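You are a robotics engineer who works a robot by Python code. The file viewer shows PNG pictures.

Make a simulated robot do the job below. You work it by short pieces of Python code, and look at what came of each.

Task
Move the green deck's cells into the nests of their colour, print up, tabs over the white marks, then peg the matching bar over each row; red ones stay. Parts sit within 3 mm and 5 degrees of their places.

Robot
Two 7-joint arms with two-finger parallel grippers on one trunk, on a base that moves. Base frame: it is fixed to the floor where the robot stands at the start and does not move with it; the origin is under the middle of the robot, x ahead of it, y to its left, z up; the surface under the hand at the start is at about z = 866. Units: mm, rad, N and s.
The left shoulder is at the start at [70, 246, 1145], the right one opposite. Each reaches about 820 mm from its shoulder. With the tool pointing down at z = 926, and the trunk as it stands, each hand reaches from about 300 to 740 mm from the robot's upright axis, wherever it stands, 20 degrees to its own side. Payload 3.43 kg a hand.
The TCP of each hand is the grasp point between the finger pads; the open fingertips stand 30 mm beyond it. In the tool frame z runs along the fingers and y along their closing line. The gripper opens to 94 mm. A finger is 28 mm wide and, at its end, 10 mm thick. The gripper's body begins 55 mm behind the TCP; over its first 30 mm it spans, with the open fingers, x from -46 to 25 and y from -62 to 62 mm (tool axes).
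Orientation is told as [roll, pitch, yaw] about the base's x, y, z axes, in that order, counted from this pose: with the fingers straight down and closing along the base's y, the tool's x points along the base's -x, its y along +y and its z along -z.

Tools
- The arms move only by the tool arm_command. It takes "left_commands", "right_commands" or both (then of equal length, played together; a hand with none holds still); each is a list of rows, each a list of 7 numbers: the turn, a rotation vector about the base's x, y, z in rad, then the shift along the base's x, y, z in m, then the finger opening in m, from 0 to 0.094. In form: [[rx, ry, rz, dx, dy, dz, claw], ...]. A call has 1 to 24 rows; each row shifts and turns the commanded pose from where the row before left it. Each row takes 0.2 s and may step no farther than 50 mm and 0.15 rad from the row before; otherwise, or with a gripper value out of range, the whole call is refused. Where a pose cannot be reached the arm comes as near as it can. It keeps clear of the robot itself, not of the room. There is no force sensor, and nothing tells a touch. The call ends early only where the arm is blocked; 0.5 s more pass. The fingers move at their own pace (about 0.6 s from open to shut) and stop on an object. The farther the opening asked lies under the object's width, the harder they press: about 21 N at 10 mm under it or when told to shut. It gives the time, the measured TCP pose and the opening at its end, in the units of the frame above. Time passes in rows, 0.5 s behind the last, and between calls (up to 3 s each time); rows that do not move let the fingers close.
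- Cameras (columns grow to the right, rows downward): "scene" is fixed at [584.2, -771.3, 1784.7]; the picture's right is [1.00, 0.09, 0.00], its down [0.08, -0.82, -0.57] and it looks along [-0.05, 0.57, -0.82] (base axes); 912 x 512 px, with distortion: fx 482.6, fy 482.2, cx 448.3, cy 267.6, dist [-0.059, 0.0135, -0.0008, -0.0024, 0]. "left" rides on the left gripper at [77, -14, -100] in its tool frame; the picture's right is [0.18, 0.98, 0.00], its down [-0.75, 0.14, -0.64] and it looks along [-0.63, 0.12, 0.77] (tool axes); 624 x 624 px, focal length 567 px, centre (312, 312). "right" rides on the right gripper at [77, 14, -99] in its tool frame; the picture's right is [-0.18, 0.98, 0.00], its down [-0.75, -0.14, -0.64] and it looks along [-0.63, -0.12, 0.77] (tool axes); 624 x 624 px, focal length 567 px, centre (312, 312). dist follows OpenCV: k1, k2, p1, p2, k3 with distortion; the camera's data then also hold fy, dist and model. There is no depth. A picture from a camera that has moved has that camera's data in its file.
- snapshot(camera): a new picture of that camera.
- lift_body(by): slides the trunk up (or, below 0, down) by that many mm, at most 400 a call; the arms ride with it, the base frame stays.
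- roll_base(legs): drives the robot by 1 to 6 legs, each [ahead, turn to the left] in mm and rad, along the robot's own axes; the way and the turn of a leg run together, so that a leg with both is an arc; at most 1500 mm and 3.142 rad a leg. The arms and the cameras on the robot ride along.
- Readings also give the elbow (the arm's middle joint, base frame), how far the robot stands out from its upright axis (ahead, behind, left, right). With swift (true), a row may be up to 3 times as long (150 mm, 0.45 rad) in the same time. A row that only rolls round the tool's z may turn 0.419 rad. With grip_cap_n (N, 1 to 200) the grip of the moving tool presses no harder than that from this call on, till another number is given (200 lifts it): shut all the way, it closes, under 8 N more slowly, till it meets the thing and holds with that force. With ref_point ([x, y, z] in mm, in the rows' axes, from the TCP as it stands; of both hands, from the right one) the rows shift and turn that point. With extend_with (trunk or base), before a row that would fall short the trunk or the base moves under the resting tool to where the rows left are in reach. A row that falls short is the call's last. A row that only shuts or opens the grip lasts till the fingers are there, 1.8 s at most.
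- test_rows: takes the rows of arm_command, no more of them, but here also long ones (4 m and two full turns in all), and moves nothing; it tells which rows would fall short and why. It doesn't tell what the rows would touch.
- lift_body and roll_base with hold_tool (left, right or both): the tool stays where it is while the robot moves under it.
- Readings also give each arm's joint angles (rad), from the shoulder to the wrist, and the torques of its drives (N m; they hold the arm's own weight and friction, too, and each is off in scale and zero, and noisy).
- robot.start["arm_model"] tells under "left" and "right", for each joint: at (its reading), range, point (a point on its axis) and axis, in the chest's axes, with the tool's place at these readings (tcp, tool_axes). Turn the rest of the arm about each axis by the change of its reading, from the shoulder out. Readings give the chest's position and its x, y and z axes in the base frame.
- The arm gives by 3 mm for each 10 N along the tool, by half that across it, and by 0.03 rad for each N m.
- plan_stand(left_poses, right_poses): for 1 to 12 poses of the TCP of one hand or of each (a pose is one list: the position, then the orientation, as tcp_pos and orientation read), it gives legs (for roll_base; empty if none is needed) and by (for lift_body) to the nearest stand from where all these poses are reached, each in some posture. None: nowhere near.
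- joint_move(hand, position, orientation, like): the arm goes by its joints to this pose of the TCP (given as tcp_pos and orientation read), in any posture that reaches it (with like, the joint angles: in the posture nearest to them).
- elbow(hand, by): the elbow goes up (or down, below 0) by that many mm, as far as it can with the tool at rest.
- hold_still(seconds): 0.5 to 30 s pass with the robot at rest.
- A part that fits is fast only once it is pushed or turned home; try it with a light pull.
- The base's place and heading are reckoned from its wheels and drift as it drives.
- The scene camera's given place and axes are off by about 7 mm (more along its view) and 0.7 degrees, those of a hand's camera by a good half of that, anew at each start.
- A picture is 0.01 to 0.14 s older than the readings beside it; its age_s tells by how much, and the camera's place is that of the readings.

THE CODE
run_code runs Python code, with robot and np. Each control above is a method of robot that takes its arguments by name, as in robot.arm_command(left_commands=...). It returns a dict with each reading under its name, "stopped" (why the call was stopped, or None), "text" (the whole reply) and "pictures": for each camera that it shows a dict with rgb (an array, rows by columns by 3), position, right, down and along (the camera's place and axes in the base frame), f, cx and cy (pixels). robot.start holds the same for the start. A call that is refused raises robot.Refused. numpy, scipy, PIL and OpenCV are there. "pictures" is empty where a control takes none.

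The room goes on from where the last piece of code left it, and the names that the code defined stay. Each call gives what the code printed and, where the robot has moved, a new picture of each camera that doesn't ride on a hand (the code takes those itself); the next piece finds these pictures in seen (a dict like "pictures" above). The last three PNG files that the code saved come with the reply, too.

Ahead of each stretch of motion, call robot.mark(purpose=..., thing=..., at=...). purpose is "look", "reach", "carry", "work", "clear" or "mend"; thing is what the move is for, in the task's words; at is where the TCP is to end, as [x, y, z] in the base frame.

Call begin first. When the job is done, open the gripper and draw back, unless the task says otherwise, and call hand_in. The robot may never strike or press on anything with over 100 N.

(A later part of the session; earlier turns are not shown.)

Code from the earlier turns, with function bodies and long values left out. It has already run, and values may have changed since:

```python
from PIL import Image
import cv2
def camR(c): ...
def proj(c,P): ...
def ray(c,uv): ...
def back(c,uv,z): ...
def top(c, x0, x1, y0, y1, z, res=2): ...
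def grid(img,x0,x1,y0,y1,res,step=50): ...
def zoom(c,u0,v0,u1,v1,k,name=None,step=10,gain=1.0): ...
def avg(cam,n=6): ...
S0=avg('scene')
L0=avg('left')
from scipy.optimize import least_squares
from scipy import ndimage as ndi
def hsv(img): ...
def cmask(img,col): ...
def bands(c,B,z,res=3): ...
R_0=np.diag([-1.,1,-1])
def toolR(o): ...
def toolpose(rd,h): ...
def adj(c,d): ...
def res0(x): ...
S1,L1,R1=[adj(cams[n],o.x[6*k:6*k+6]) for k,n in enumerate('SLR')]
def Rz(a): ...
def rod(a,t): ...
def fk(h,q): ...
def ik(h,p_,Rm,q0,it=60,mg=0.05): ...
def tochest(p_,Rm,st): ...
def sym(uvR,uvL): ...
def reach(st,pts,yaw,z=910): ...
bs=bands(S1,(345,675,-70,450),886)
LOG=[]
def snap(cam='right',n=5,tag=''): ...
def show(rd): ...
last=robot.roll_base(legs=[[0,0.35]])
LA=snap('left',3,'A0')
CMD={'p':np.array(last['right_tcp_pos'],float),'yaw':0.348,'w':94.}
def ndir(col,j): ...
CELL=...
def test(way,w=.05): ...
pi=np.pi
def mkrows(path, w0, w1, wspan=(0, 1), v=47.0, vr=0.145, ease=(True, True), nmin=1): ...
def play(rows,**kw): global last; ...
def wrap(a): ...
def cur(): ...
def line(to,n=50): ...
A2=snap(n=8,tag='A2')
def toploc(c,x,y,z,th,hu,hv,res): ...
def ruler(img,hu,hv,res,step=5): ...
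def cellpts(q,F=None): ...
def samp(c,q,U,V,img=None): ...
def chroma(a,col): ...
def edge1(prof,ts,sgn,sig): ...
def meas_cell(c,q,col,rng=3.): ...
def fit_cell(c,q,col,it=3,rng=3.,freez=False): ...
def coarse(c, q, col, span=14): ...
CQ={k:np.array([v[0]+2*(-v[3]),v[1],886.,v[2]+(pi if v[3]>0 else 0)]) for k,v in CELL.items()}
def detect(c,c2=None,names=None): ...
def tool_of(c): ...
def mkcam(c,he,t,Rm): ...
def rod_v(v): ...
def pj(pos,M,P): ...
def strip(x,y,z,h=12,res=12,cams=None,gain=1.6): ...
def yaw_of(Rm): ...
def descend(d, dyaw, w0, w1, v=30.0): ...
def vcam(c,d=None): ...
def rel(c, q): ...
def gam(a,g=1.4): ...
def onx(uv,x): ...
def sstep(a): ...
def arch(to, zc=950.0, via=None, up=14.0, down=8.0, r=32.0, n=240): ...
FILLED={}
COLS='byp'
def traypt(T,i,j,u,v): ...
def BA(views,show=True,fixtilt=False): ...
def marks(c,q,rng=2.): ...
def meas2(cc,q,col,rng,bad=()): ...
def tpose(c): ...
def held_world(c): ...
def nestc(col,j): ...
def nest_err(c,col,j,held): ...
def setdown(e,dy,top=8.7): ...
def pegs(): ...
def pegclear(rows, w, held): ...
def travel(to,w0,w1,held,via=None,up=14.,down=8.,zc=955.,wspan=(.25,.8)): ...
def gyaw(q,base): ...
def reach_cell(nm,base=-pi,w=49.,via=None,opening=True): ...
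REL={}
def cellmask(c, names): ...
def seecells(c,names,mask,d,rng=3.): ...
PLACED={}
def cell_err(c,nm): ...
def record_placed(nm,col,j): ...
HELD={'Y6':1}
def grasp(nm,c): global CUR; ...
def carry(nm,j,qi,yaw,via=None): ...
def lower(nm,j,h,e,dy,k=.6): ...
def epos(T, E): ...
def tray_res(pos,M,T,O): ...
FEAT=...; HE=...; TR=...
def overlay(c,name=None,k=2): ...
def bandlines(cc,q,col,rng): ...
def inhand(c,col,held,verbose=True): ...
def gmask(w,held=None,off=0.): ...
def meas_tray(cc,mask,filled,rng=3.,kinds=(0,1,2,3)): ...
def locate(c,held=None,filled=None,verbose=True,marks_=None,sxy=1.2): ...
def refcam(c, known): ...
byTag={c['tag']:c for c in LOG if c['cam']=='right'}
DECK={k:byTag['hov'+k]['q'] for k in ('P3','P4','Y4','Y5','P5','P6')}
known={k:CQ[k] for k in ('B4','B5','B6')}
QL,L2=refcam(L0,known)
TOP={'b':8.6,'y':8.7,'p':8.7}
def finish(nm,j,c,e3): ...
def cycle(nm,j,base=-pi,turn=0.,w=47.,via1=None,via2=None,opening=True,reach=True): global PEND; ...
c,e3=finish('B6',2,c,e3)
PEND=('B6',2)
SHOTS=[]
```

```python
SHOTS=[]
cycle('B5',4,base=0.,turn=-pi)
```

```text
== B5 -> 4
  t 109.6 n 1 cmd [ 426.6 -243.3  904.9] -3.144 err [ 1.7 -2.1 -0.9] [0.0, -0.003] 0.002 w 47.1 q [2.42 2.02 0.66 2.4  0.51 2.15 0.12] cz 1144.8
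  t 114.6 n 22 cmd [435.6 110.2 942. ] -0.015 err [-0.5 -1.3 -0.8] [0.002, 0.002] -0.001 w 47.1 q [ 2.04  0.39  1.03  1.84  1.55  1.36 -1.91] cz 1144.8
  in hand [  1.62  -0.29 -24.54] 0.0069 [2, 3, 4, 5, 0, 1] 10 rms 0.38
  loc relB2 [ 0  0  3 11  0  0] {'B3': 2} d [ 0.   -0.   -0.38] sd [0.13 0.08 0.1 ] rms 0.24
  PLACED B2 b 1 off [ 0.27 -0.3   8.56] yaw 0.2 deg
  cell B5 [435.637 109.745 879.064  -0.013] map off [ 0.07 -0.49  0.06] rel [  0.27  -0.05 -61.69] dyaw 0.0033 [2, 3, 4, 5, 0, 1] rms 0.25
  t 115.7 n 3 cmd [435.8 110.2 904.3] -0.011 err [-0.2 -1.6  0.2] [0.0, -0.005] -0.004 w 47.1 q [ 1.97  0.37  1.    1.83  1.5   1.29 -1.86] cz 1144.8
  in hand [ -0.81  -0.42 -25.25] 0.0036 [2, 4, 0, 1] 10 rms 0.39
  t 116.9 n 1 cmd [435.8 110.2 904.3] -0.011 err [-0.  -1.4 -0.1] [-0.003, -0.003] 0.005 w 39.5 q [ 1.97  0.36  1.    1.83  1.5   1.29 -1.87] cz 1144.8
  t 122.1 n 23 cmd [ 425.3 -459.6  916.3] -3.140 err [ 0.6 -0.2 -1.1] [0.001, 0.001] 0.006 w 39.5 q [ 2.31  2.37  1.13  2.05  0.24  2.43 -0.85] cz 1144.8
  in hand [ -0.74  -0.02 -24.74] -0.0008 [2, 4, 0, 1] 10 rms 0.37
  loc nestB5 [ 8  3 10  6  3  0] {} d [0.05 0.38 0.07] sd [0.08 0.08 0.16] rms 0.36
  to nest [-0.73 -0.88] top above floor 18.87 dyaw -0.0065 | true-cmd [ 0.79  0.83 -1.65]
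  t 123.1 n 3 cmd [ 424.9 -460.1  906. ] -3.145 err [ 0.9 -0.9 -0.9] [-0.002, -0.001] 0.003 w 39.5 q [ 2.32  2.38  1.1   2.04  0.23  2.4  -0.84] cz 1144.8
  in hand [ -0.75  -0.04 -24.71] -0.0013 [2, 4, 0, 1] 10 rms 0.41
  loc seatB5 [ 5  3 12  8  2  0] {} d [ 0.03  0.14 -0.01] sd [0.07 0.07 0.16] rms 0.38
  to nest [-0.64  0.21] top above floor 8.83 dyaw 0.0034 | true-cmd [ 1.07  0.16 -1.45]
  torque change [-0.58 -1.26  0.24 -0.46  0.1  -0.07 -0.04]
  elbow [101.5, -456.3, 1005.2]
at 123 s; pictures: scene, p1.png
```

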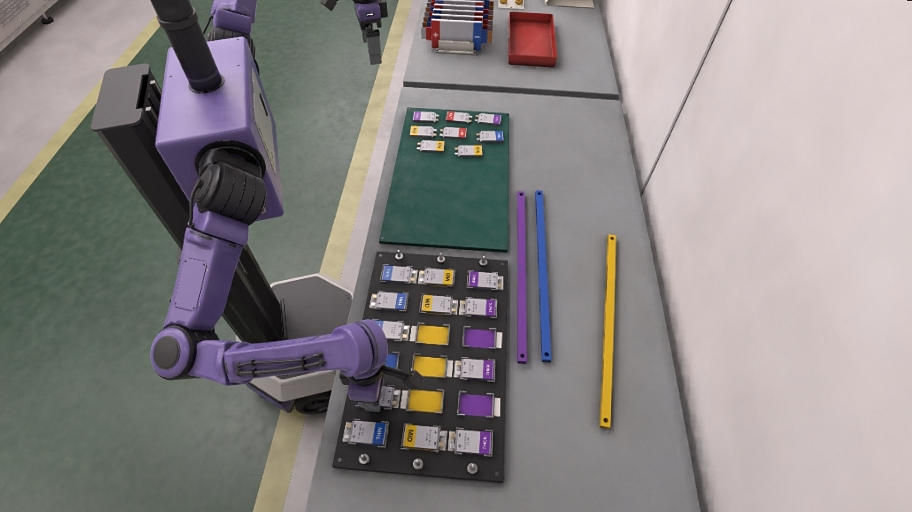

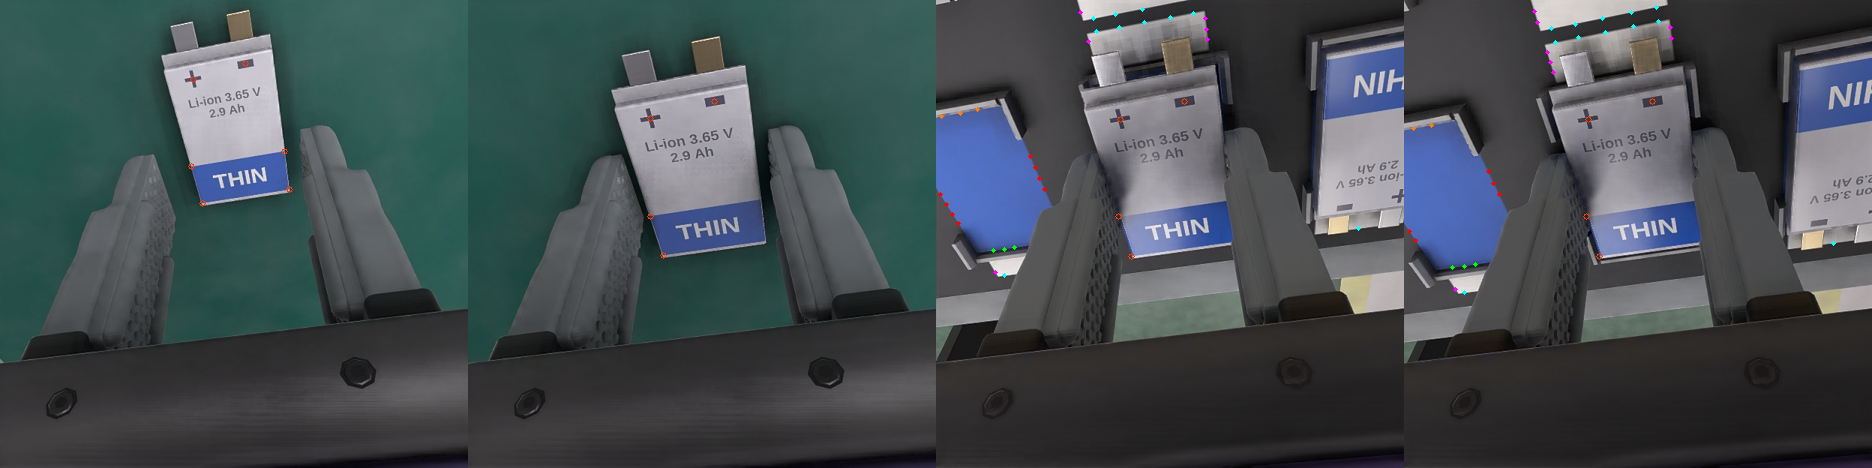

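```python
def gen_res(cc,T,O):
    P,n=epos(T,O[:,:5]); d=ray(cc,O[:,5:7]); X=cc['position']+d*((P[:,2]-cc['position'][2])/d[:,2])[:,None]
    return ((X-P)*n).sum(1)
# the scene camera, from the start picture: floor centres between their long edges, marks, band centres, peg tips
def blobc(c,P,hu,hv,fn,res=4):
    a=toploc(c,P[0],P[1],P[2],0,hu,hv,res).astype(float); w=fn(a); us=(np.arange(a.shape[1])+.5)/res-hu; vs=hv-(np.arange(a.shape[0])+.5)/res
    return np.array([P[0]+(w.sum(0)*us).sum()/w.sum(),P[1]+(w.sum(1)*vs).sum()/w.sum(),P[2]])
PT=np.array([[g[0],g[1],900.5] for g in pegs()])
ims=[ruler(gam(toploc(S1,g[0]-4,g[1],907,0,14,14,10)),14,14,10) for g in PT]
Image.fromarray(np.hstack(ims)).save('p1.png')
allq=dict(DECK); allq.update({k:byTag.get('hov'+k,{}).get('q',CQ[k]) for k in ()})
byTag={c['tag']:c for c in LOG if c['cam']=='right'}
allq.update({k:byTag['hov'+k]['q'] for k in ('B2','B3','B4','B5','B6')}); allq['Y6']=CQ['Y6d']; allq.update({k:CQ[k] for k in ('P2','Y1','B1','Y2','Y3')})
obsS=[]
for b in bs:
    for k,q in allq.items():
        P=cellpts(q,np.array([[19.77,0]]))[0]; P[2]=879.6
        if k[0].lower()==b[0] and np.hypot(P[0]-6-b[1],P[1]-b[2])<12 and b[3]>600: obsS.append((P,proj(S1,[b[1],b[2],886]),.5))
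for g,uv in zip(PT[0::2],((398,250.3),(440.6,253),(483.3,256.1))): obsS.append((g,np.array(uv),.4))
def fS(x):
    cc=adj(S0,x); return np.concatenate([(proj(cc,P)-uv)/sg for P,uv,sg in obsS]+[x[:3]/8,x[3:]/.012])
o=least_squares(fS,np.zeros(6),x_scale=[1,1,1,.001,.001,.001],loss='soft_l1'); xS=o.x; S2=adj(S0,xS); print(len(obsS),np.round(xS,4),o.cost)
print('ybar',np.round(back(S2,[(612,238),(605.3,420)],873),1)); print('p',np.round(back(S2,[(520.6,193.6),(521.8,355.2)],873),1),'b',np.round(back(S2,[(538.7,192.8),(546.2,353.8)],873),1))
Image.fromarray(grid(top(S2,360,960,-620,160,873,2),360,960,-620,160,2)).save('p2.png')
def stand(d,a,th0=.348,p0=(1,1)):
    th=th0+a; return np.array([p0[0]+d/a*(np.sin(th)-np.sin(th0)),p0[1]+d/a*(np.cos(th0)-np.cos(th)),th])
def emu(st,way):
    out=[]
    for k in way:
        p_=Rz(.348)@(Rz(-st[2])@(np.array(k[:3],float)-[st[0],st[1],0]))+[1,1,0]; out.append([*p_,k[3]-st[2]+.348])
    return test([[*(CMD['p']+[0,0,60]),CMD['yaw']]]+out,.047)
for d,a in ((140,.42),(130,.5),(150,.35)):
    st=stand(d,a); print(d,a,np.round(st,3),'shoulder',np.round(st[:2]+(Rz(st[2])@[70,-246,0])[:2]))
    V=[640,-50,955,-pi]
    for nm,col,j,yw in (('Y3','y',4,-pi),('Y2','y',2,-pi),('Y1','y',3,-pi),('B1','b',3,-pi),('P1','p',2,-pi),('P2','p',4,-2*pi)):
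        q=CQ[nm]; n=nestc(col,j)
        print('  ',nm,emu(st,[V,[q[0],q[1],955,-pi],[q[0],q[1],903,-pi],[q[0],q[1],955,-pi],[640,-50,955,(yw-pi)/2],[n[0],n[1],955,yw],[n[0],n[1],903,yw]])[:200])
    for nm,b,x in (('y',(903,-238),524),('b',(758,-110),426),('p',(710,-118),622)):
      for yw in (-1.5*pi,-.5*pi):
        print('  bar',nm,round(yw,2),emu(st,[[640,-150,955,-pi],[*b,955,yw],[*b,896,yw],[*b,960,yw],[x,-351,960,yw],[x,-351,912,yw]])[:200])
```

```text
15 [ 6.2262 -7.449  -0.4886  0.0008 -0.0063 -0.0109] 4.554620644853473
ybar [[ 933.7  -19.1  873. ]
 [ 872.5 -470.8  873. ]]
p [[ 710.8  108.6  873. ]
 [ 712.1 -347.9  873. ]] b [[ 758.   115.9  873. ]
 [ 762.5 -340.7  873. ]]
140 0.42 [118.893  74.585   0.768] shoulder [340. -54.]
   Y3 right hand would fall short: row 7, 8 (row 7: joint 2 at its end (1 is at the shoulder); short by 282.0 mm and 0.0 rad; another posture of the arm reaches the last pose; with extend_with the robot loo
   Y2 right hand would fall short: row 7, 8 (row 7: joint 2 at its end (1 is at the shoulder); short by 165.0 mm and 0.0 rad; another posture of the arm reaches the last pose; with extend_with the robot loo
   Y1 right hand would fall short: row 7, 8 (row 7: joint 2 at its end (1 is at the shoulder); short by 220.0 mm and 0.0 rad; another posture of the arm reaches the last pose; with extend_with the robot loo
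   B1 right hand would fall short: row 7, 8 (row 7: joint 2, 4 at its end (1 is at the shoulder); short by 285.0 mm and 0.0 rad; another posture of the arm reaches the last pose; with extend_with the robot 
   P1 right hand would fall short: row 7, 8 (row 7: joint 2 at its end (1 is at the shoulder); short by 64.0 mm and 0.0 rad; another posture of the arm reaches the last pose; with extend_with the robot look
   P2 right hand would fall short: row 7, 8 (row 7: joint 2 at its end (1 is at the shoulder); short by 195.0 mm and 0.75 rad; another posture of the arm reaches the last pose; with extend_with the robot lo
  bar y -4.71 right hand would fall short: row 6, 7 (row 6: joint 2 at its end (1 is at the shoulder); short by 121.0 mm and 0.0 rad; another posture of the arm reaches the last pose; with extend_with the robot loo
  bar y -1.57 right hand would fall short: row 6, 7 (row 6: joint 2 at its end (1 is at the shoulder); short by 120.0 mm and 0.0 rad; another posture of the arm reaches the last pose; with extend_with the robot loo
  bar b -4.71 right hand would fall short: row 6, 7 (row 6: joint 2 at its end (1 is at the shoulder); short by 236.0 mm and 0.0 rad; another posture of the arm reaches the last pose; with extend_with the robot loo
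  bar b -1.57 right hand would fall short: row 6, 7 (row 6: joint 2 at its end (1 is at the shoulder); short by 233.0 mm and 0.0 rad; another posture of the arm reaches the last pose; with extend_with the robot loo
  bar p -4.71 right hand would fall short: row 6, 7 (row 6: joint 2 at its end (1 is at the shoulder); short by 44.0 mm and 0.0 rad; another posture of the arm reaches the last pose; with extend_with the robot look
  bar p -1.57 right hand would fall short: row 6, 7 (row 6: joint 2 at its end (1 is at the shoulder); short by 45.0 mm and 0.0 rad; another posture of the arm reaches the last pose; with extend_with the robot look
130 0.5 [107.325  73.429   0.848] shoulder [338. -37.]
   Y3 right hand would fall short: row 7, 8 (row 7: joint 2 at its end (1 is at the shoulder); short by 319.0 mm and 0.0 rad; another posture of the arm reaches the last pose; with extend_with the robot loo
   Y2 right hand would fall short: row 7, 8 (row 7: joint 2 at its end (1 is at the shoulder); short by 195.0 mm and 0.0 rad; another posture of the arm reaches the last pose; with extend_with the robot loo
   Y1 right hand would fall short: row 7, 8 (row 7: joint 2 at its end (1 is at the shoulder); short by 254.0 mm and 0.0 rad; another posture of the arm reaches the last pose; with extend_with the robot loo
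   B1 right hand would fall short: row 7, 8 (row 7: joint 2 at its end (1 is at the shoulder); short by 312.0 mm and 0.0 rad; another posture of the arm reaches the last pose; with extend_with the robot loo
   P1 right hand would fall short: row 7, 8 (row 7: joint 2 at its end (1 is at the shoulder); short by 128.0 mm and 0.0 rad; another posture of the arm reaches the last pose; with extend_with the robot loo
   P2 right hand would fall short: row 7, 8 (row 7: joint 2 at its end (1 is at the shoulder); short by 267.0 mm and 1.012 rad; another posture of the arm reaches the last pose; with extend_with the robot l
  bar y -4.71 right hand would fall short: row 6, 7 (row 6: joint 2 at its end (1 is at the shoulder); short by 142.0 mm and 0.0 rad; another posture of the arm reaches the last pose; with extend_with the robot loo
  bar y -1.57 right hand would fall short: row 6, 7 (row 6: joint 2 at its end (1 is at the shoulder); short by 143.0 mm and 0.0 rad; another posture of the arm reaches the last pose; with extend_with the robot loo
  bar b -4.71 right hand would fall short: row 6, 7 (row 6: joint 2 at its end (1 is at the shoulder); short by 259.0 mm and 0.0 rad; another posture of the arm reaches the last pose; with extend_with the robot loo
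  bar b -1.57 right hand would fall short: row 6, 7 (row 6: joint 2 at its end (1 is at the shoulder); short by 258.0 mm and 0.0 rad; another posture of the arm reaches the last pose; with extend_with the robot loo
  bar p -4.71 right hand would fall short: row 6, 7 (row 6: joint 2 at its end (1 is at the shoulder); short by 95.0 mm and 0.0 rad; another posture of the arm reaches the last pose; with extend_with the robot look
  bar p -1.57 right hand would fall short: row 6, 7 (row 6: joint 2 at its end (1 is at the shoulder); short by 92.0 mm and 0.0 rad; another posture of the arm reaches the last pose; with extend_with the robot look
150 0.35 [130.286  75.54    0.698] shoulder [342. -68.]
   Y3 right hand would fall short: row 7, 8 (row 7: joint 2 at its end (1 is at the shoulder); short by 255.0 mm and 0.0 rad; another posture of the arm reaches the last pose; with extend_with the robot loo
   Y2 right hand would fall short: row 7, 8 (row 7: joint 2 at its end (1 is at the shoulder); short by 139.0 mm and 0.0 rad; another posture of the arm reaches the last pose; with extend_with the robot loo
   Y1 right hand would fall short: row 7, 8 (row 7: joint 2 at its end (1 is at the shoulder); short by 196.0 mm and 0.0 rad; another posture of the arm reaches the last pose; with extend_with the robot loo
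   B1 right hand would fall short: row 7, 8 (row 7: joint 4 at its end (1 is at the shoulder); short by 296.0 mm and 0.0 rad; another posture of the arm reaches the last pose; with extend_with the robot loo
   P1 every row is in reach
   P2 every row is in reach
  bar y -4.71 right hand would fall short: row 6, 7 (row 6: joint 2 at its end (1 is at the shoulder); short by 100.0 mm and 0.0 rad; another posture of the arm reaches the last pose; with extend_with the robot loo
  bar y -1.57 right hand would fall short: row 6, 7 (row 6: joint 2 at its end (1 is at the shoulder); short by 100.0 mm and 0.0 rad; another posture of the arm reaches the last pose; with extend_with the robot loo
  bar b -4.71 right hand would fall short: row 6, 7 (row 6: joint 2 at its end (1 is at the shoulder); short by 212.0 mm and 0.0 rad; another posture of the arm reaches the last pose; with extend_with the robot loo
  bar b -1.57 right hand would fall short: row 6, 7 (row 6: joint 2 at its end (1 is at the shoulder); short by 211.0 mm and 0.0 rad; another posture of the arm reaches the last pose; with extend_with the robot loo
  bar p -4.71 every row is in reach
  bar p -1.57 every row is in reach
at 123 s; pictures: scene, p1.png, p2.png
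```

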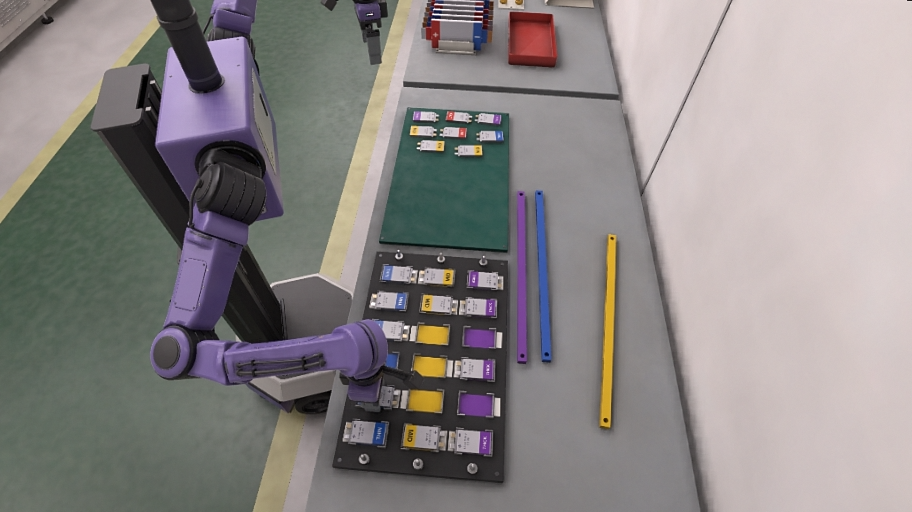

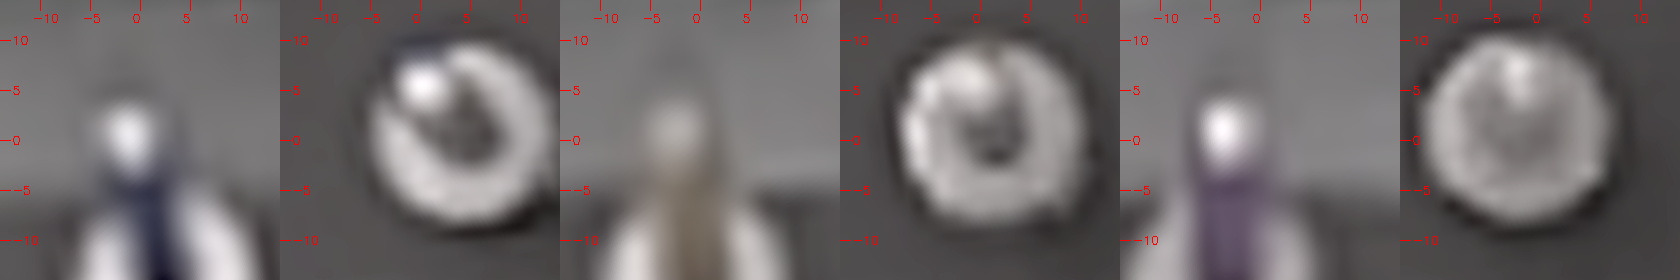

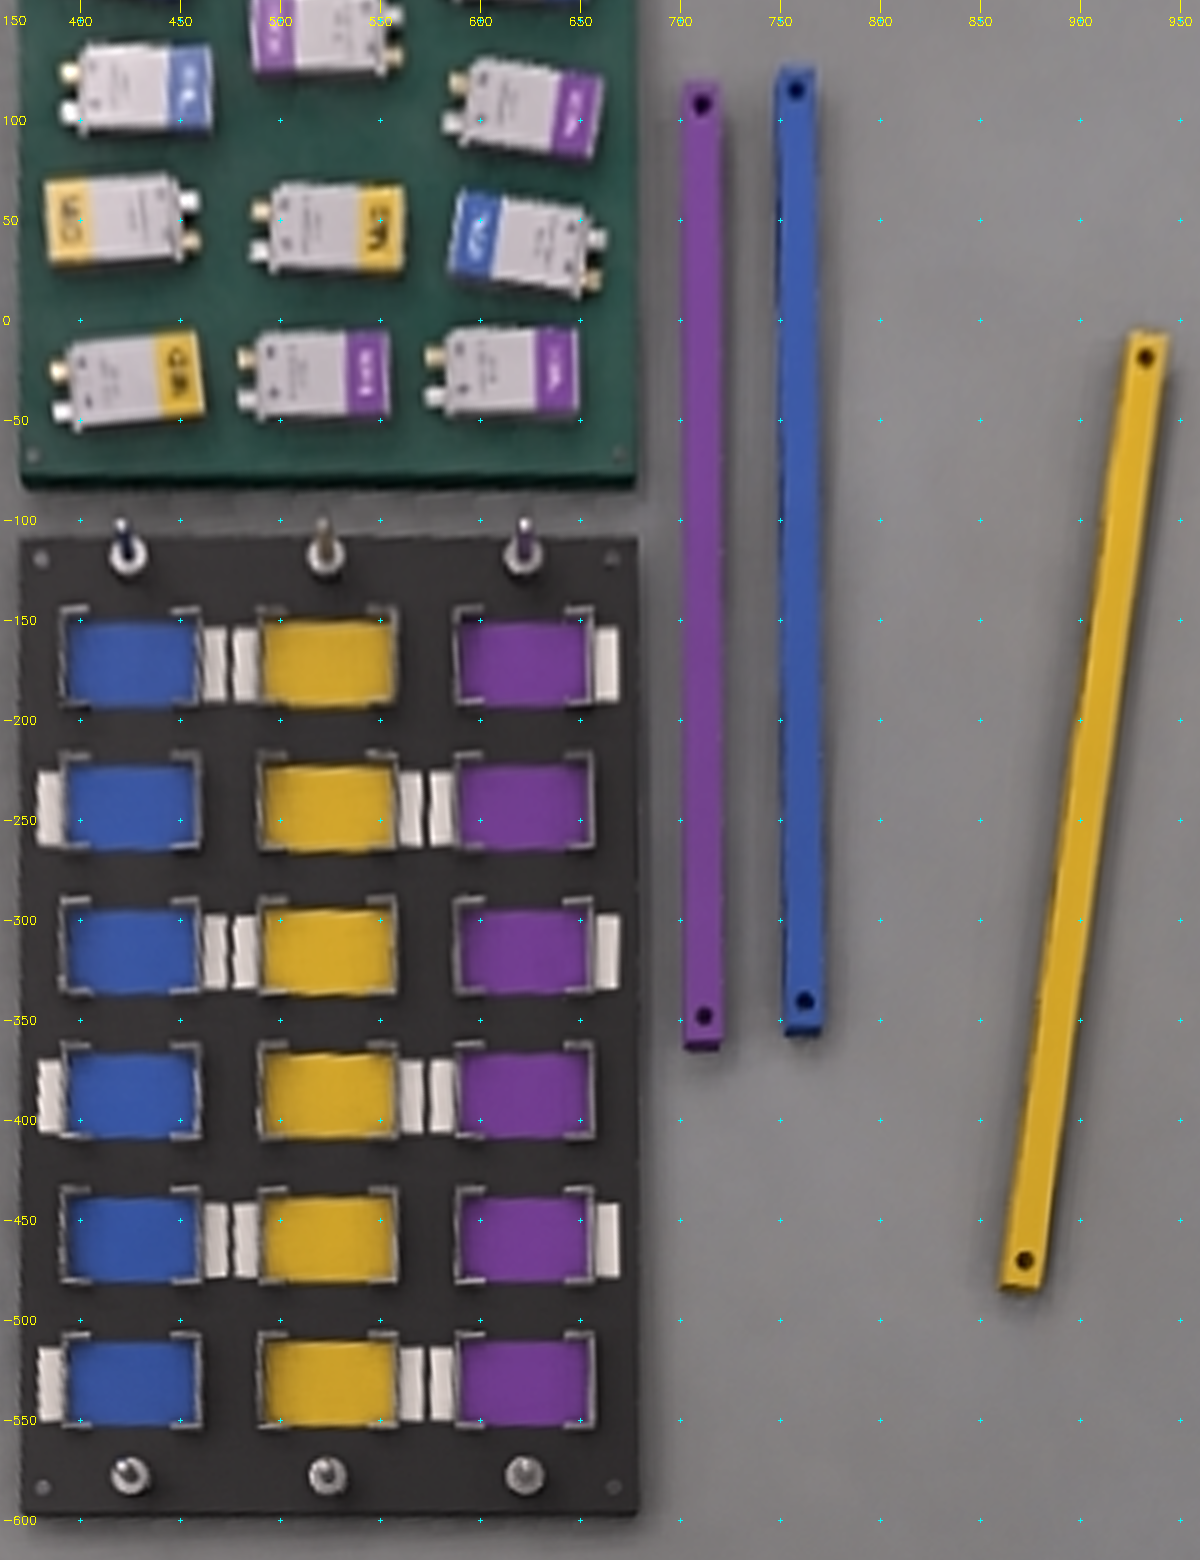

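```python
import time
def test2(way,left=None):
    rows=[];p_=CMD['p'].copy();yw=CMD['yaw']
    for k in way:
        d=np.array(k[:3])-p_; dy=k[3]-yw
        rows.append([0,0,dy,*(d/1000),.047]); p_=np.array(k[:3],float);yw=k[3]
    if left is None: return robot.test_rows(right_commands=rows)['text']
    lr=[[0,0,0,0,0,0,.094] for _ in rows]; lr[0][3:6]=list(Rz(.348)@np.array(left)/1000)
    return robot.test_rows(right_commands=rows,left_commands=lr)['text']
def emu(st,way,left=None):
    out=[]
    for k in way:
        p_=Rz(.348)@(Rz(-st[2])@(np.array(k[:3],float)-[st[0],st[1],0]))+[1,1,0]; out.append([*p_,k[3]-st[2]+.348])
    return test2([[*(CMD['p']+[0,0,60]),CMD['yaw']]]+out,left)
def fromS(S,th): return np.r_[np.array(S)-(Rz(th)@[70,-246,0])[:2],th]
import re
def short(t):
    if 'every row' in t: return 'ok'
    m=re.search(r'row (\d+): (.*?)(?: at its end.*?)?; short by ([\d.]+)',t); return 'r%s %s %s'%m.groups() if m else t[:80]
JOBS=(('Y3','y',4,-pi),('Y2','y',2,-pi),('Y1','y',3,-pi),('B1','b',3,-pi),('P1','p',2,-pi),('P2','p',4,-2*pi))
t0=time.time()
for S in ((230,-50),(250,-70),(270,-80),(220,-20),(250,-30)):
  for th in (.1,.2,.3):
    st=fromS(S,th); V=[S[0]+320,-50,955,-pi]; res=[]
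    for nm,col,j,yw in JOBS:
        q=CQ[nm]; n=nestc(col,j)
        res.append(short(emu(st,[V,[q[0],q[1],955,-pi],[q[0],q[1],903,-pi],[q[0],q[1],955,-pi],[V[0],-50,955,(yw-pi)/2],[n[0],n[1],955,yw],[n[0],n[1],903,yw]],[-90,220,0])))
    print(S,th,np.round(st[:2]),res)
print(time.time()-t0)
```

```text
(230, -50) 0.1 [136. 188.] ['r1 joint 1, 7 166.0', 'r1 joint 1, 7 166.0', 'r1 joint 1, 7 166.0', 'r1 joint 1, 7 166.0', 'r1 joint 1, 7 166.0', 'r1 joint 1, 7 166.0']
(230, -50) 0.2 [113. 177.] ['r1 joint 1, 7 166.0', 'r1 joint 1, 7 166.0', 'r1 joint 1, 7 166.0', 'r1 joint 1, 7 166.0', 'r1 joint 1, 7 166.0', 'r1 joint 1, 7 166.0']
(230, -50) 0.3 [ 90. 164.] ['r1 joint 1, 7 166.0', 'r1 joint 1, 7 166.0', 'r1 joint 1, 7 166.0', 'r1 joint 1, 7 166.0', 'r1 joint 1, 7 166.0', 'r1 joint 1, 7 166.0']
(250, -70) 0.1 [156. 168.] ['r1 joint 1, 7 166.0', 'r1 joint 1, 7 166.0', 'r1 joint 1, 7 166.0', 'r1 joint 1, 7 166.0', 'r1 joint 1, 7 166.0', 'r1 joint 1, 7 166.0']
(250, -70) 0.2 [133. 157.] ['r1 joint 1, 7 166.0', 'r1 joint 1, 7 166.0', 'r1 joint 1, 7 166.0', 'r1 joint 1, 7 166.0', 'r1 joint 1, 7 166.0', 'r1 joint 1, 7 166.0']
(250, -70) 0.3 [110. 144.] ['r1 joint 1, 7 166.0', 'r1 joint 1, 7 166.0', 'r1 joint 1, 7 166.0', 'r1 joint 1, 7 166.0', 'r1 joint 1, 7 166.0', 'r1 joint 1, 7 166.0']
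(270, -80) 0.1 [176. 158.] ['r1 joint 1, 7 166.0', 'r1 joint 1, 7 166.0', 'r1 joint 1, 7 166.0', 'r1 joint 1, 7 166.0', 'r1 joint 1, 7 166.0', 'r1 joint 1, 7 166.0']
(270, -80) 0.2 [153. 147.] ['r1 joint 1, 7 166.0', 'r1 joint 1, 7 166.0', 'r1 joint 1, 7 166.0', 'r1 joint 1, 7 166.0', 'r1 joint 1, 7 166.0', 'r1 joint 1, 7 166.0']
(270, -80) 0.3 [130. 134.] ['r1 joint 1, 7 166.0', 'r1 joint 1, 7 166.0', 'r1 joint 1, 7 166.0', 'r1 joint 1, 7 166.0', 'r1 joint 1, 7 166.0', 'r1 joint 1, 7 166.0']
(220, -20) 0.1 [126. 218.] ['r1 joint 1, 7 166.0', 'r1 joint 1, 7 166.0', 'r1 joint 1, 7 166.0', 'r1 joint 1, 7 166.0', 'r1 joint 1, 7 166.0', 'r1 joint 1, 7 166.0']
(220, -20) 0.2 [103. 207.] ['r1 joint 1, 7 166.0', 'r1 joint 1, 7 166.0', 'r1 joint 1, 7 166.0', 'r1 joint 1, 7 166.0', 'r1 joint 1, 7 166.0', 'r1 joint 1, 7 166.0']
(220, -20) 0.3 [ 80. 194.] ['r1 joint 1, 7 166.0', 'r1 joint 1, 7 166.0', 'r1 joint 1, 7 166.0', 'r1 joint 1, 7 166.0', 'r1 joint 1, 7 166.0', 'r1 joint 1, 7 166.0']
(250, -30) 0.1 [156. 208.] ['r1 joint 1, 7 166.0', 'r1 joint 1, 7 166.0', 'r1 joint 1, 7 166.0', 'r1 joint 1, 7 166.0', 'r1 joint 1, 7 166.0', 'r1 joint 1, 7 166.0']
(250, -30) 0.2 [133. 197.] ['r1 joint 1, 7 166.0', 'r1 joint 1, 7 166.0', 'r1 joint 1, 7 166.0', 'r1 joint 1, 7 166.0', 'r1 joint 1, 7 166.0', 'r1 joint 1, 7 166.0']
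(250, -30) 0.3 [110. 184.] ['r1 joint 1, 7 166.0', 'r1 joint 1, 7 166.0', 'r1 joint 1, 7 166.0', 'r1 joint 1, 7 166.0', 'r1 joint 1, 7 166.0', 'r1 joint 1, 7 166.0']
119.95700120925903
at 123 s; pictures: scene
```

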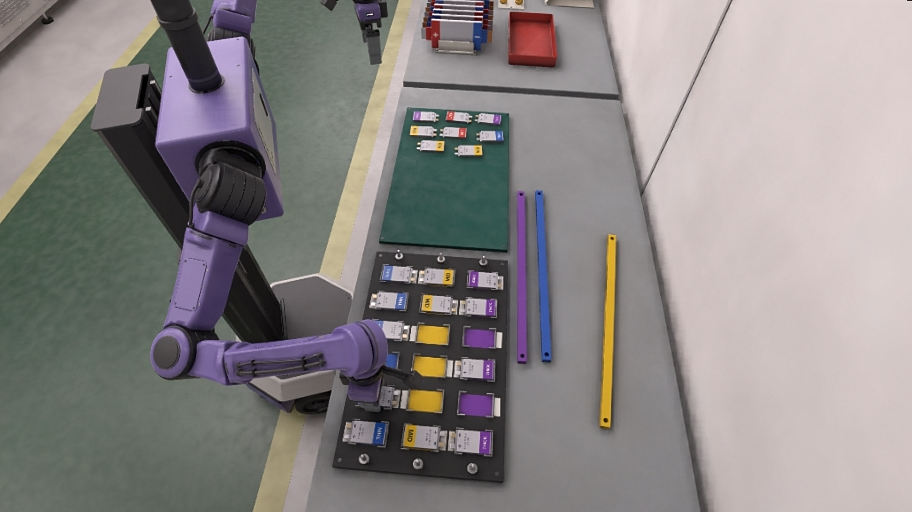

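```python
for dl,yw in (([-60,200,0],.9),([-40,160,0],.7),([-20,180,0],.7)):
    print(dl,yw,robot.test_rows(left_commands=[[0,0,yw,*(Rz(.348)@np.array(dl)/1000),.094]])['text'][:150])
def test2(way,left=None):
    rows=[];p_=CMD['p'].copy();yw=CMD['yaw']
    for k in way:
        d=np.array(k[:3])-p_; dy=k[3]-yw
        rows.append([0,0,dy,*(d/1000),.047]); p_=np.array(k[:3],float);yw=k[3]
    if left is None: return robot.test_rows(right_commands=rows)['text']
    lr=[[0,0,0,0,0,0,.094] for _ in rows]; lr[0][3:6]=list(Rz(.348)@np.array(left[:3])/1000); lr[0][2]=left[3]
    return robot.test_rows(right_commands=rows,left_commands=lr)['text']
def short(t):
    if 'every row' in t: return 'ok'
    m=re.search(r'row (\d+): (.*?)(?: at its end.*?)?; short by ([\d.]+)',t); return t[0]+':r%s %s %s'%m.groups() if m else t[:80]
LP=[-60,200,0,.9]
for S in ((230,-50),(250,-70),(220,-20)):
  for th in (.1,.2,.3):
    st=fromS(S,th); V=[S[0]+320,-50,955,-pi]; res=[]
    for nm,col,j,yw in (JOBS[0],JOBS[3],JOBS[4],JOBS[5]):
        q=CQ[nm]; n=nestc(col,j)
        res.append(short(emu(st,[V,[q[0],q[1],955,-pi],[q[0],q[1],903,-pi],[q[0],q[1],955,-pi],[V[0],-50,955,(yw-pi)/2],[n[0],n[1],955,yw],[n[0],n[1],903,yw]],LP)))
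    print(S,th,np.round(st[:2]),res)
```

```text
[-60, 200, 0] 0.9 left hand would fall short: row 1 (row 1: joint 1, 6, 7 at its end (1 is at the shoulder); short by 16.0 mm and 0.07 rad; the last pose is in reach wi
[-40, 160, 0] 0.7 every row is in reach
[-20, 180, 0] 0.7 every row is in reach
(230, -50) 0.1 [136. 188.] ['l:r1 joint 1, 6, 7 16.0', 'l:r1 joint 1, 6, 7 16.0', 'l:r1 joint 1, 6, 7 16.0', 'l:r1 joint 1, 6, 7 16.0']
(230, -50) 0.2 [113. 177.] ['l:r1 joint 1, 6, 7 16.0', 'l:r1 joint 1, 6, 7 16.0', 'l:r1 joint 1, 6, 7 16.0', 'l:r1 joint 1, 6, 7 16.0']
(230, -50) 0.3 [ 90. 164.] ['l:r1 joint 1, 6, 7 16.0', 'l:r1 joint 1, 6, 7 16.0', 'l:r1 joint 1, 6, 7 16.0', 'l:r1 joint 1, 6, 7 16.0']
(250, -70) 0.1 [156. 168.] ['l:r1 joint 1, 6, 7 16.0', 'l:r1 joint 1, 6, 7 16.0', 'l:r1 joint 1, 6, 7 16.0', 'l:r1 joint 1, 6, 7 16.0']
(250, -70) 0.2 [133. 157.] ['l:r1 joint 1, 6, 7 16.0', 'l:r1 joint 1, 6, 7 16.0', 'l:r1 joint 1, 6, 7 16.0', 'l:r1 joint 1, 6, 7 16.0']
(250, -70) 0.3 [110. 144.] ['l:r1 joint 1, 6, 7 16.0', 'l:r1 joint 1, 6, 7 16.0', 'l:r1 joint 1, 6, 7 16.0', 'l:r1 joint 1, 6, 7 16.0']
(220, -20) 0.1 [126. 218.] ['l:r1 joint 1, 6, 7 16.0', 'l:r1 joint 1, 6, 7 16.0', 'l:r1 joint 1, 6, 7 16.0', 'l:r1 joint 1, 6, 7 16.0']
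(220, -20) 0.2 [103. 207.] ['l:r1 joint 1, 6, 7 16.0', 'l:r1 joint 1, 6, 7 16.0', 'l:r1 joint 1, 6, 7 16.0', 'l:r1 joint 1, 6, 7 16.0']
(220, -20) 0.3 [ 80. 194.] ['l:r1 joint 1, 6, 7 16.0', 'l:r1 joint 1, 6, 7 16.0', 'l:r1 joint 1, 6, 7 16.0', 'l:r1 joint 1, 6, 7 16.0']
at 123 s; pictures: scene
```

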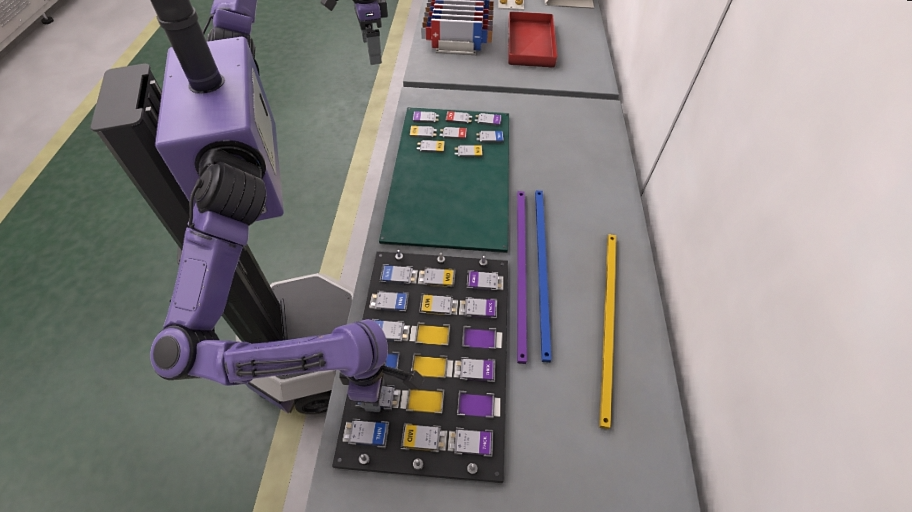

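```python
LP=[-20,180,0,.7]
for S in ((230,-50),(250,-70),(220,-20)):
  for th in (.1,.2,.3):
    st=fromS(S,th); V=[S[0]+320,-50,955,-pi]; res=[]
    for nm,col,j,yw in (JOBS[0],JOBS[3],JOBS[4],JOBS[5]):
        q=CQ[nm]; n=nestc(col,j)
        res.append(short(emu(st,[V,[q[0],q[1],955,-pi],[q[0],q[1],903,-pi],[q[0],q[1],955,-pi],[V[0],-50,955,(yw-pi)/2],[n[0],n[1],955,yw],[n[0],n[1],903,yw]],LP)))
    print(S,th,np.round(st[:2]),res)
zoom(LA,300,0,624,260,4,'p1.png',20,1.2);
```

```text
(230, -50) 0.1 [136. 188.] ['ok', 'ok', 'ok', 'ok']
(230, -50) 0.2 [113. 177.] ['ok', 'ok', 'ok', 'ok']
(230, -50) 0.3 [ 90. 164.] ['ok', 'ok', 'ok', 'ok']
(250, -70) 0.1 [156. 168.] ['ok', 'ok', 'ok', 'ok']
(250, -70) 0.2 [133. 157.] ['ok', 'ok', 'ok', 'ok']
(250, -70) 0.3 [110. 144.] ['ok', 'ok', 'ok', 'ok']
(220, -20) 0.1 [126. 218.] ['ok', 'ok', 'ok', 'ok']
(220, -20) 0.2 [103. 207.] ['ok', 'ok', 'ok', 'ok']
(220, -20) 0.3 [ 80. 194.] ['ok', 'ok', 'ok', 'ok']
at 123 s; pictures: scene, p1.png
```

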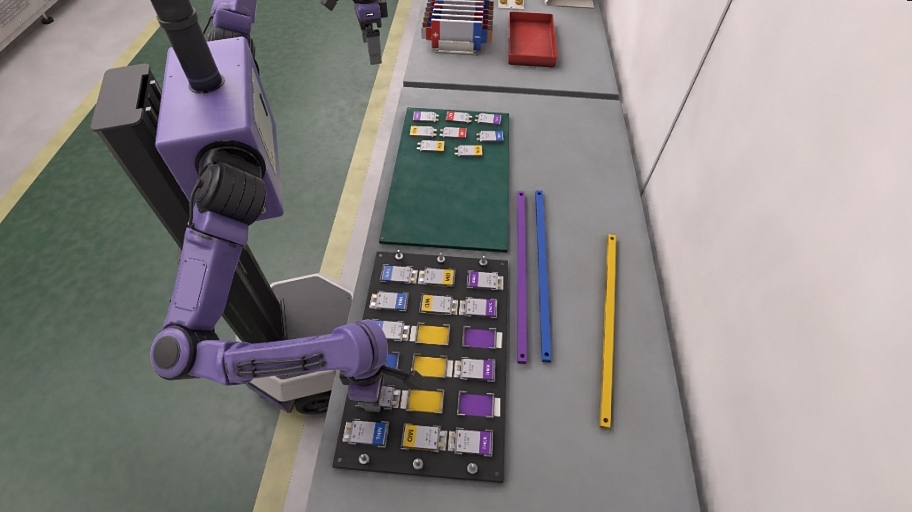

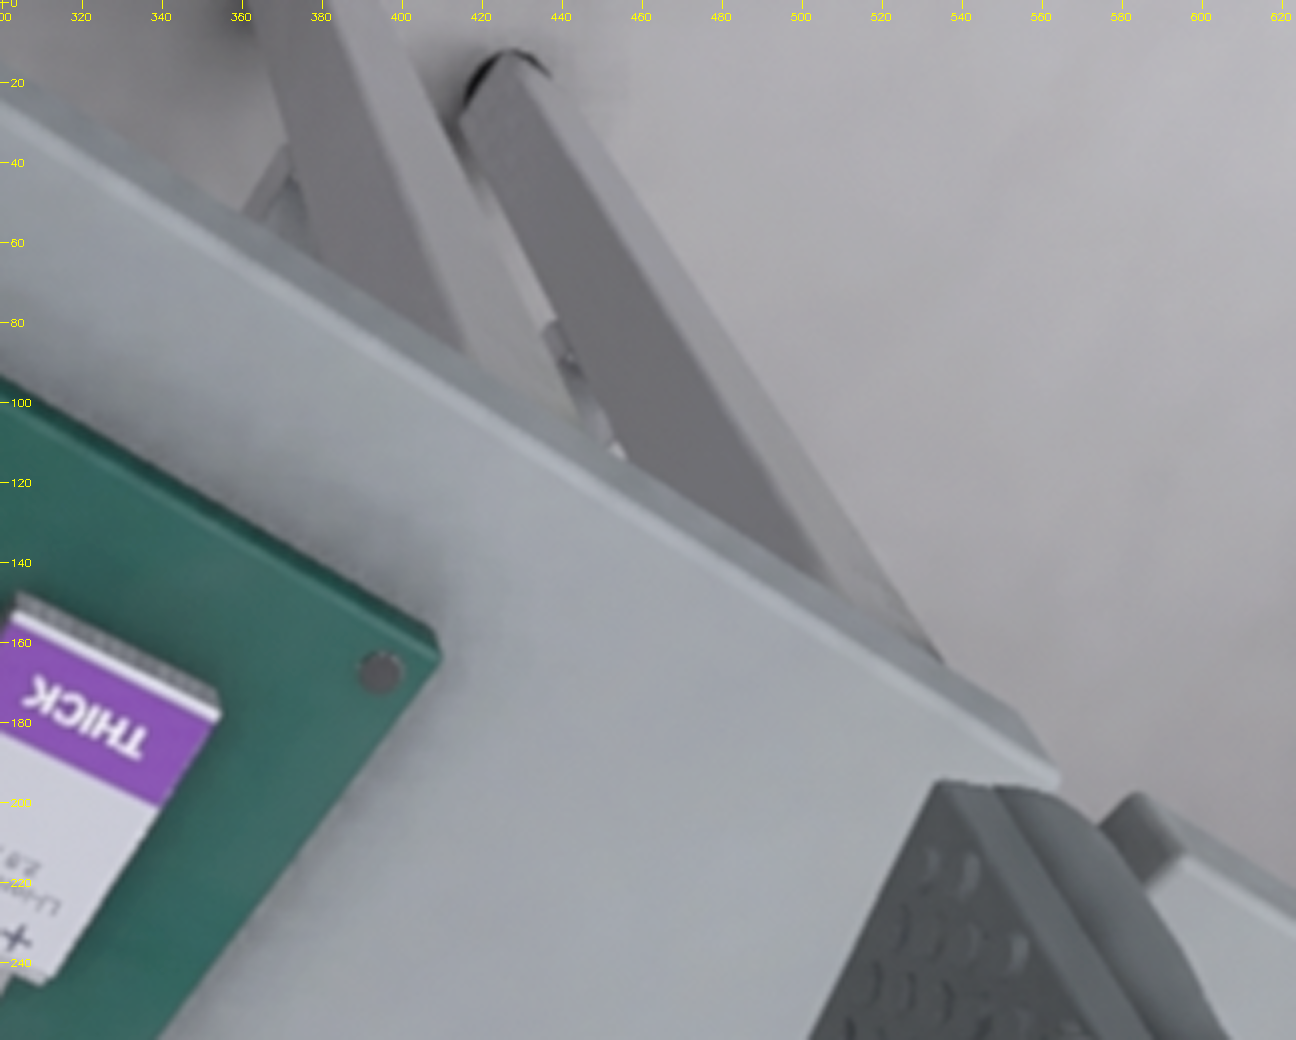

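```python
f2=back(LA,[(415,28),(428,13),(437,19)],0); print('foot of 2nd leg',np.round(f2))
for uv in ((371,32),(399,44),(424,54)):
    d=ray(LA,uv)[0]; print([np.round(LA['position'][:2]+d[:2]*(x-LA['position'][0])/d[0]) for x in (f2[:,0].min(),f2[:,0].max())])
print(last['robot x, y, heading'],last['stands out'])
ST=fromS((250,-62),.2); print(ST)
b0=np.array(last['robot x, y, heading']); dv=ST[:2]-b0[:2]; hd=np.arctan2(dv[1],dv[0]); LEGS=[[0,float(hd-b0[2])],[float(np.hypot(*dv)),0],[0,float(ST[2]-hd)]]; print(LEGS)
q=CQ['Y3']; pr=Rz(b0[2])@(Rz(-ST[2])@(np.array([q[0]-15,q[1],1020])-[ST[0],ST[1],0]))+[b0[0],b0[1],0]; ywr=gyaw(q,-pi)-ST[2]+b0[2]; print(pr,ywr)
rowsR=mkrows(arch([*pr,ywr],zc=1020,up=30,down=0,r=200),47,47,vr=.149); n=len(rowsR)
sL=sstep(np.linspace(0,1,9)); dl=Rz(b0[2])@np.array(LP[:3],float)
rowsL=[[0,0,float(LP[3]*a),*map(float,dl*a/1000),.094] for a in np.diff(sL)]+[[0,0,0,0,0,0,.094]]*(n-8)
print(n,pegclear(rowsR,47,False),robot.test_rows(right_commands=rowsR,left_commands=rowsL)['text'])
```

```text
foot of 2nd leg [[390. 619.   0.]
 [355. 625.   0.]
 [354. 647.   0.]]
[array([354., 437.]), array([390., 482.])]
[array([354., 482.]), array([390., 541.])]
[array([354., 528.]), array([390., 603.])]
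[1.1, 1.0, 0.346] [459.0, 272.0, 527.0, 642.0]
[132.52268418 165.18952499   0.2       ]
[[0, 0.5497915268747688], [210.3095861662591, 0], [0, -0.6957915268747688]]
[ 407.24228932  154.61397505 1020.        ] -2.906880285644892
16 78.09699811131604 every row is in reach
at 123 s; pictures: scene
```

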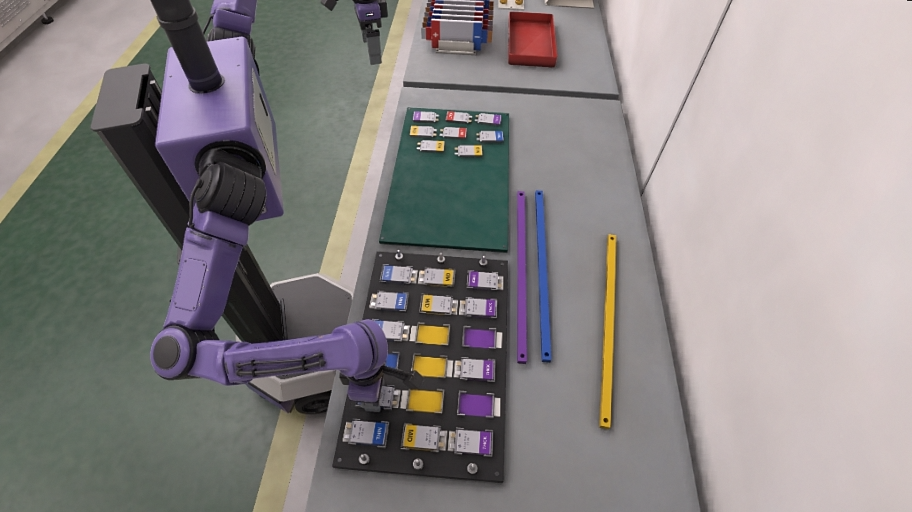

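```python
robot.mark(purpose='clear',thing='blue cell',at=list(map(float,CMD['p']+[0,0,40])))
play([[0,0,0,0,0,0,.047]]); REL['B5']=snap(n=4,tag='relB5'); record_placed('B5','b',4); PEND=None
robot.mark(purpose='reach',thing='yellow cell',at=[float(q[0]),float(q[1]),903.])
play(rowsR,left_commands=rowsL); print(last['left_tcp_pos'],last['left_orientation'],last['left_elbow'],last['right_elbow'])
KA=snap(n=5,tag='preC'); SB=snap('scene',4,'preC')
rd0=last
last=robot.roll_base(legs=LEGS); print(last['text'])
KC=snap(n=6,tag='C0')
Image.fromarray(np.hstack([KA['rgb'],KC['rgb']])).resize((1872,936),Image.LANCZOS).save('p1.png')
```

```text
t 123.7 n 1 cmd [ 424.9 -460.1  906. ] -3.145 err [ 1.3 -1.  -1.2] [-0.002, -0.003] 0.005 w 47.2 q [ 2.32  2.38  1.1   2.04  0.23  2.4  -0.84] cz 1144.8
  in hand [ -0.53  -0.03 -24.53] -0.0006 [2, 4, 0, 1] 10 rms 0.37
  loc relB5 [ 5  2 11  7  2  0] {} d [ 0.02  0.09 -0.04] sd [0.07 0.08 0.17] rms 0.39
  PLACED B5 b 4 off [ 0.73 -0.34  8.7 ] yaw -0.1 deg
  t 127.5 n 16 cmd [ 407.2  154.6 1020. ] -2.907 err [-0.   1.  -0.5] [0.003, -0.001] 0.002 w 47.2 q [2.11 0.28 1.2  1.74 1.6  1.57 0.94] cz 1144.8
[232.0, 493.3, 1144.9] [0.001, 0.001, 1.046] [-76.2, 534.4, 1206.4] [405.3, -176.3, 1280.8]
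clock: 132.9
left_tcp_pos: [430.0, 622.9, 1144.9]
left_orientation: [-0.002, 0.002, 0.905]
left_gripper_width: 94.1
left_joint angles: [2.829, 1.4, 0.805, 1.979, 0.939, 2.519, -2.871]
left_joint torques: [7.64, -7.71, 7.17, -2.65, 0.1, -0.03, 0.02]
left_elbow: [130.4, 707.8, 1206.7]
right_tcp_pos: [557.3, 261.3, 1020.5]
right_orientation: [0.003, -0.001, -3.049]
right_gripper_width: 47.2
right_joint angles: [2.108, 0.286, 1.204, 1.738, 1.595, 1.573, 0.941]
right_joint torques: [13.24, -0.23, 7.95, -4.55, -0.02, -0.01, -0.14]
right_elbow: [507.6, -61.0, 1282.3]
trunk travel left (down, up): [-724.0, 116.0]
robot x, y, heading: [131.2, 166.1, 0.208]
stands out: [539.0, 272.0, 598.0, 367.0]
chest position: [131.6, 165.7, 1143.8]
chest axes: [[0.9788, 0.2049, -0.0002], [-0.2049, 0.9788, 0.0001], [0.0003, -0.0001, 1.0]]
at 133 s; pictures: scene, p1.png
```

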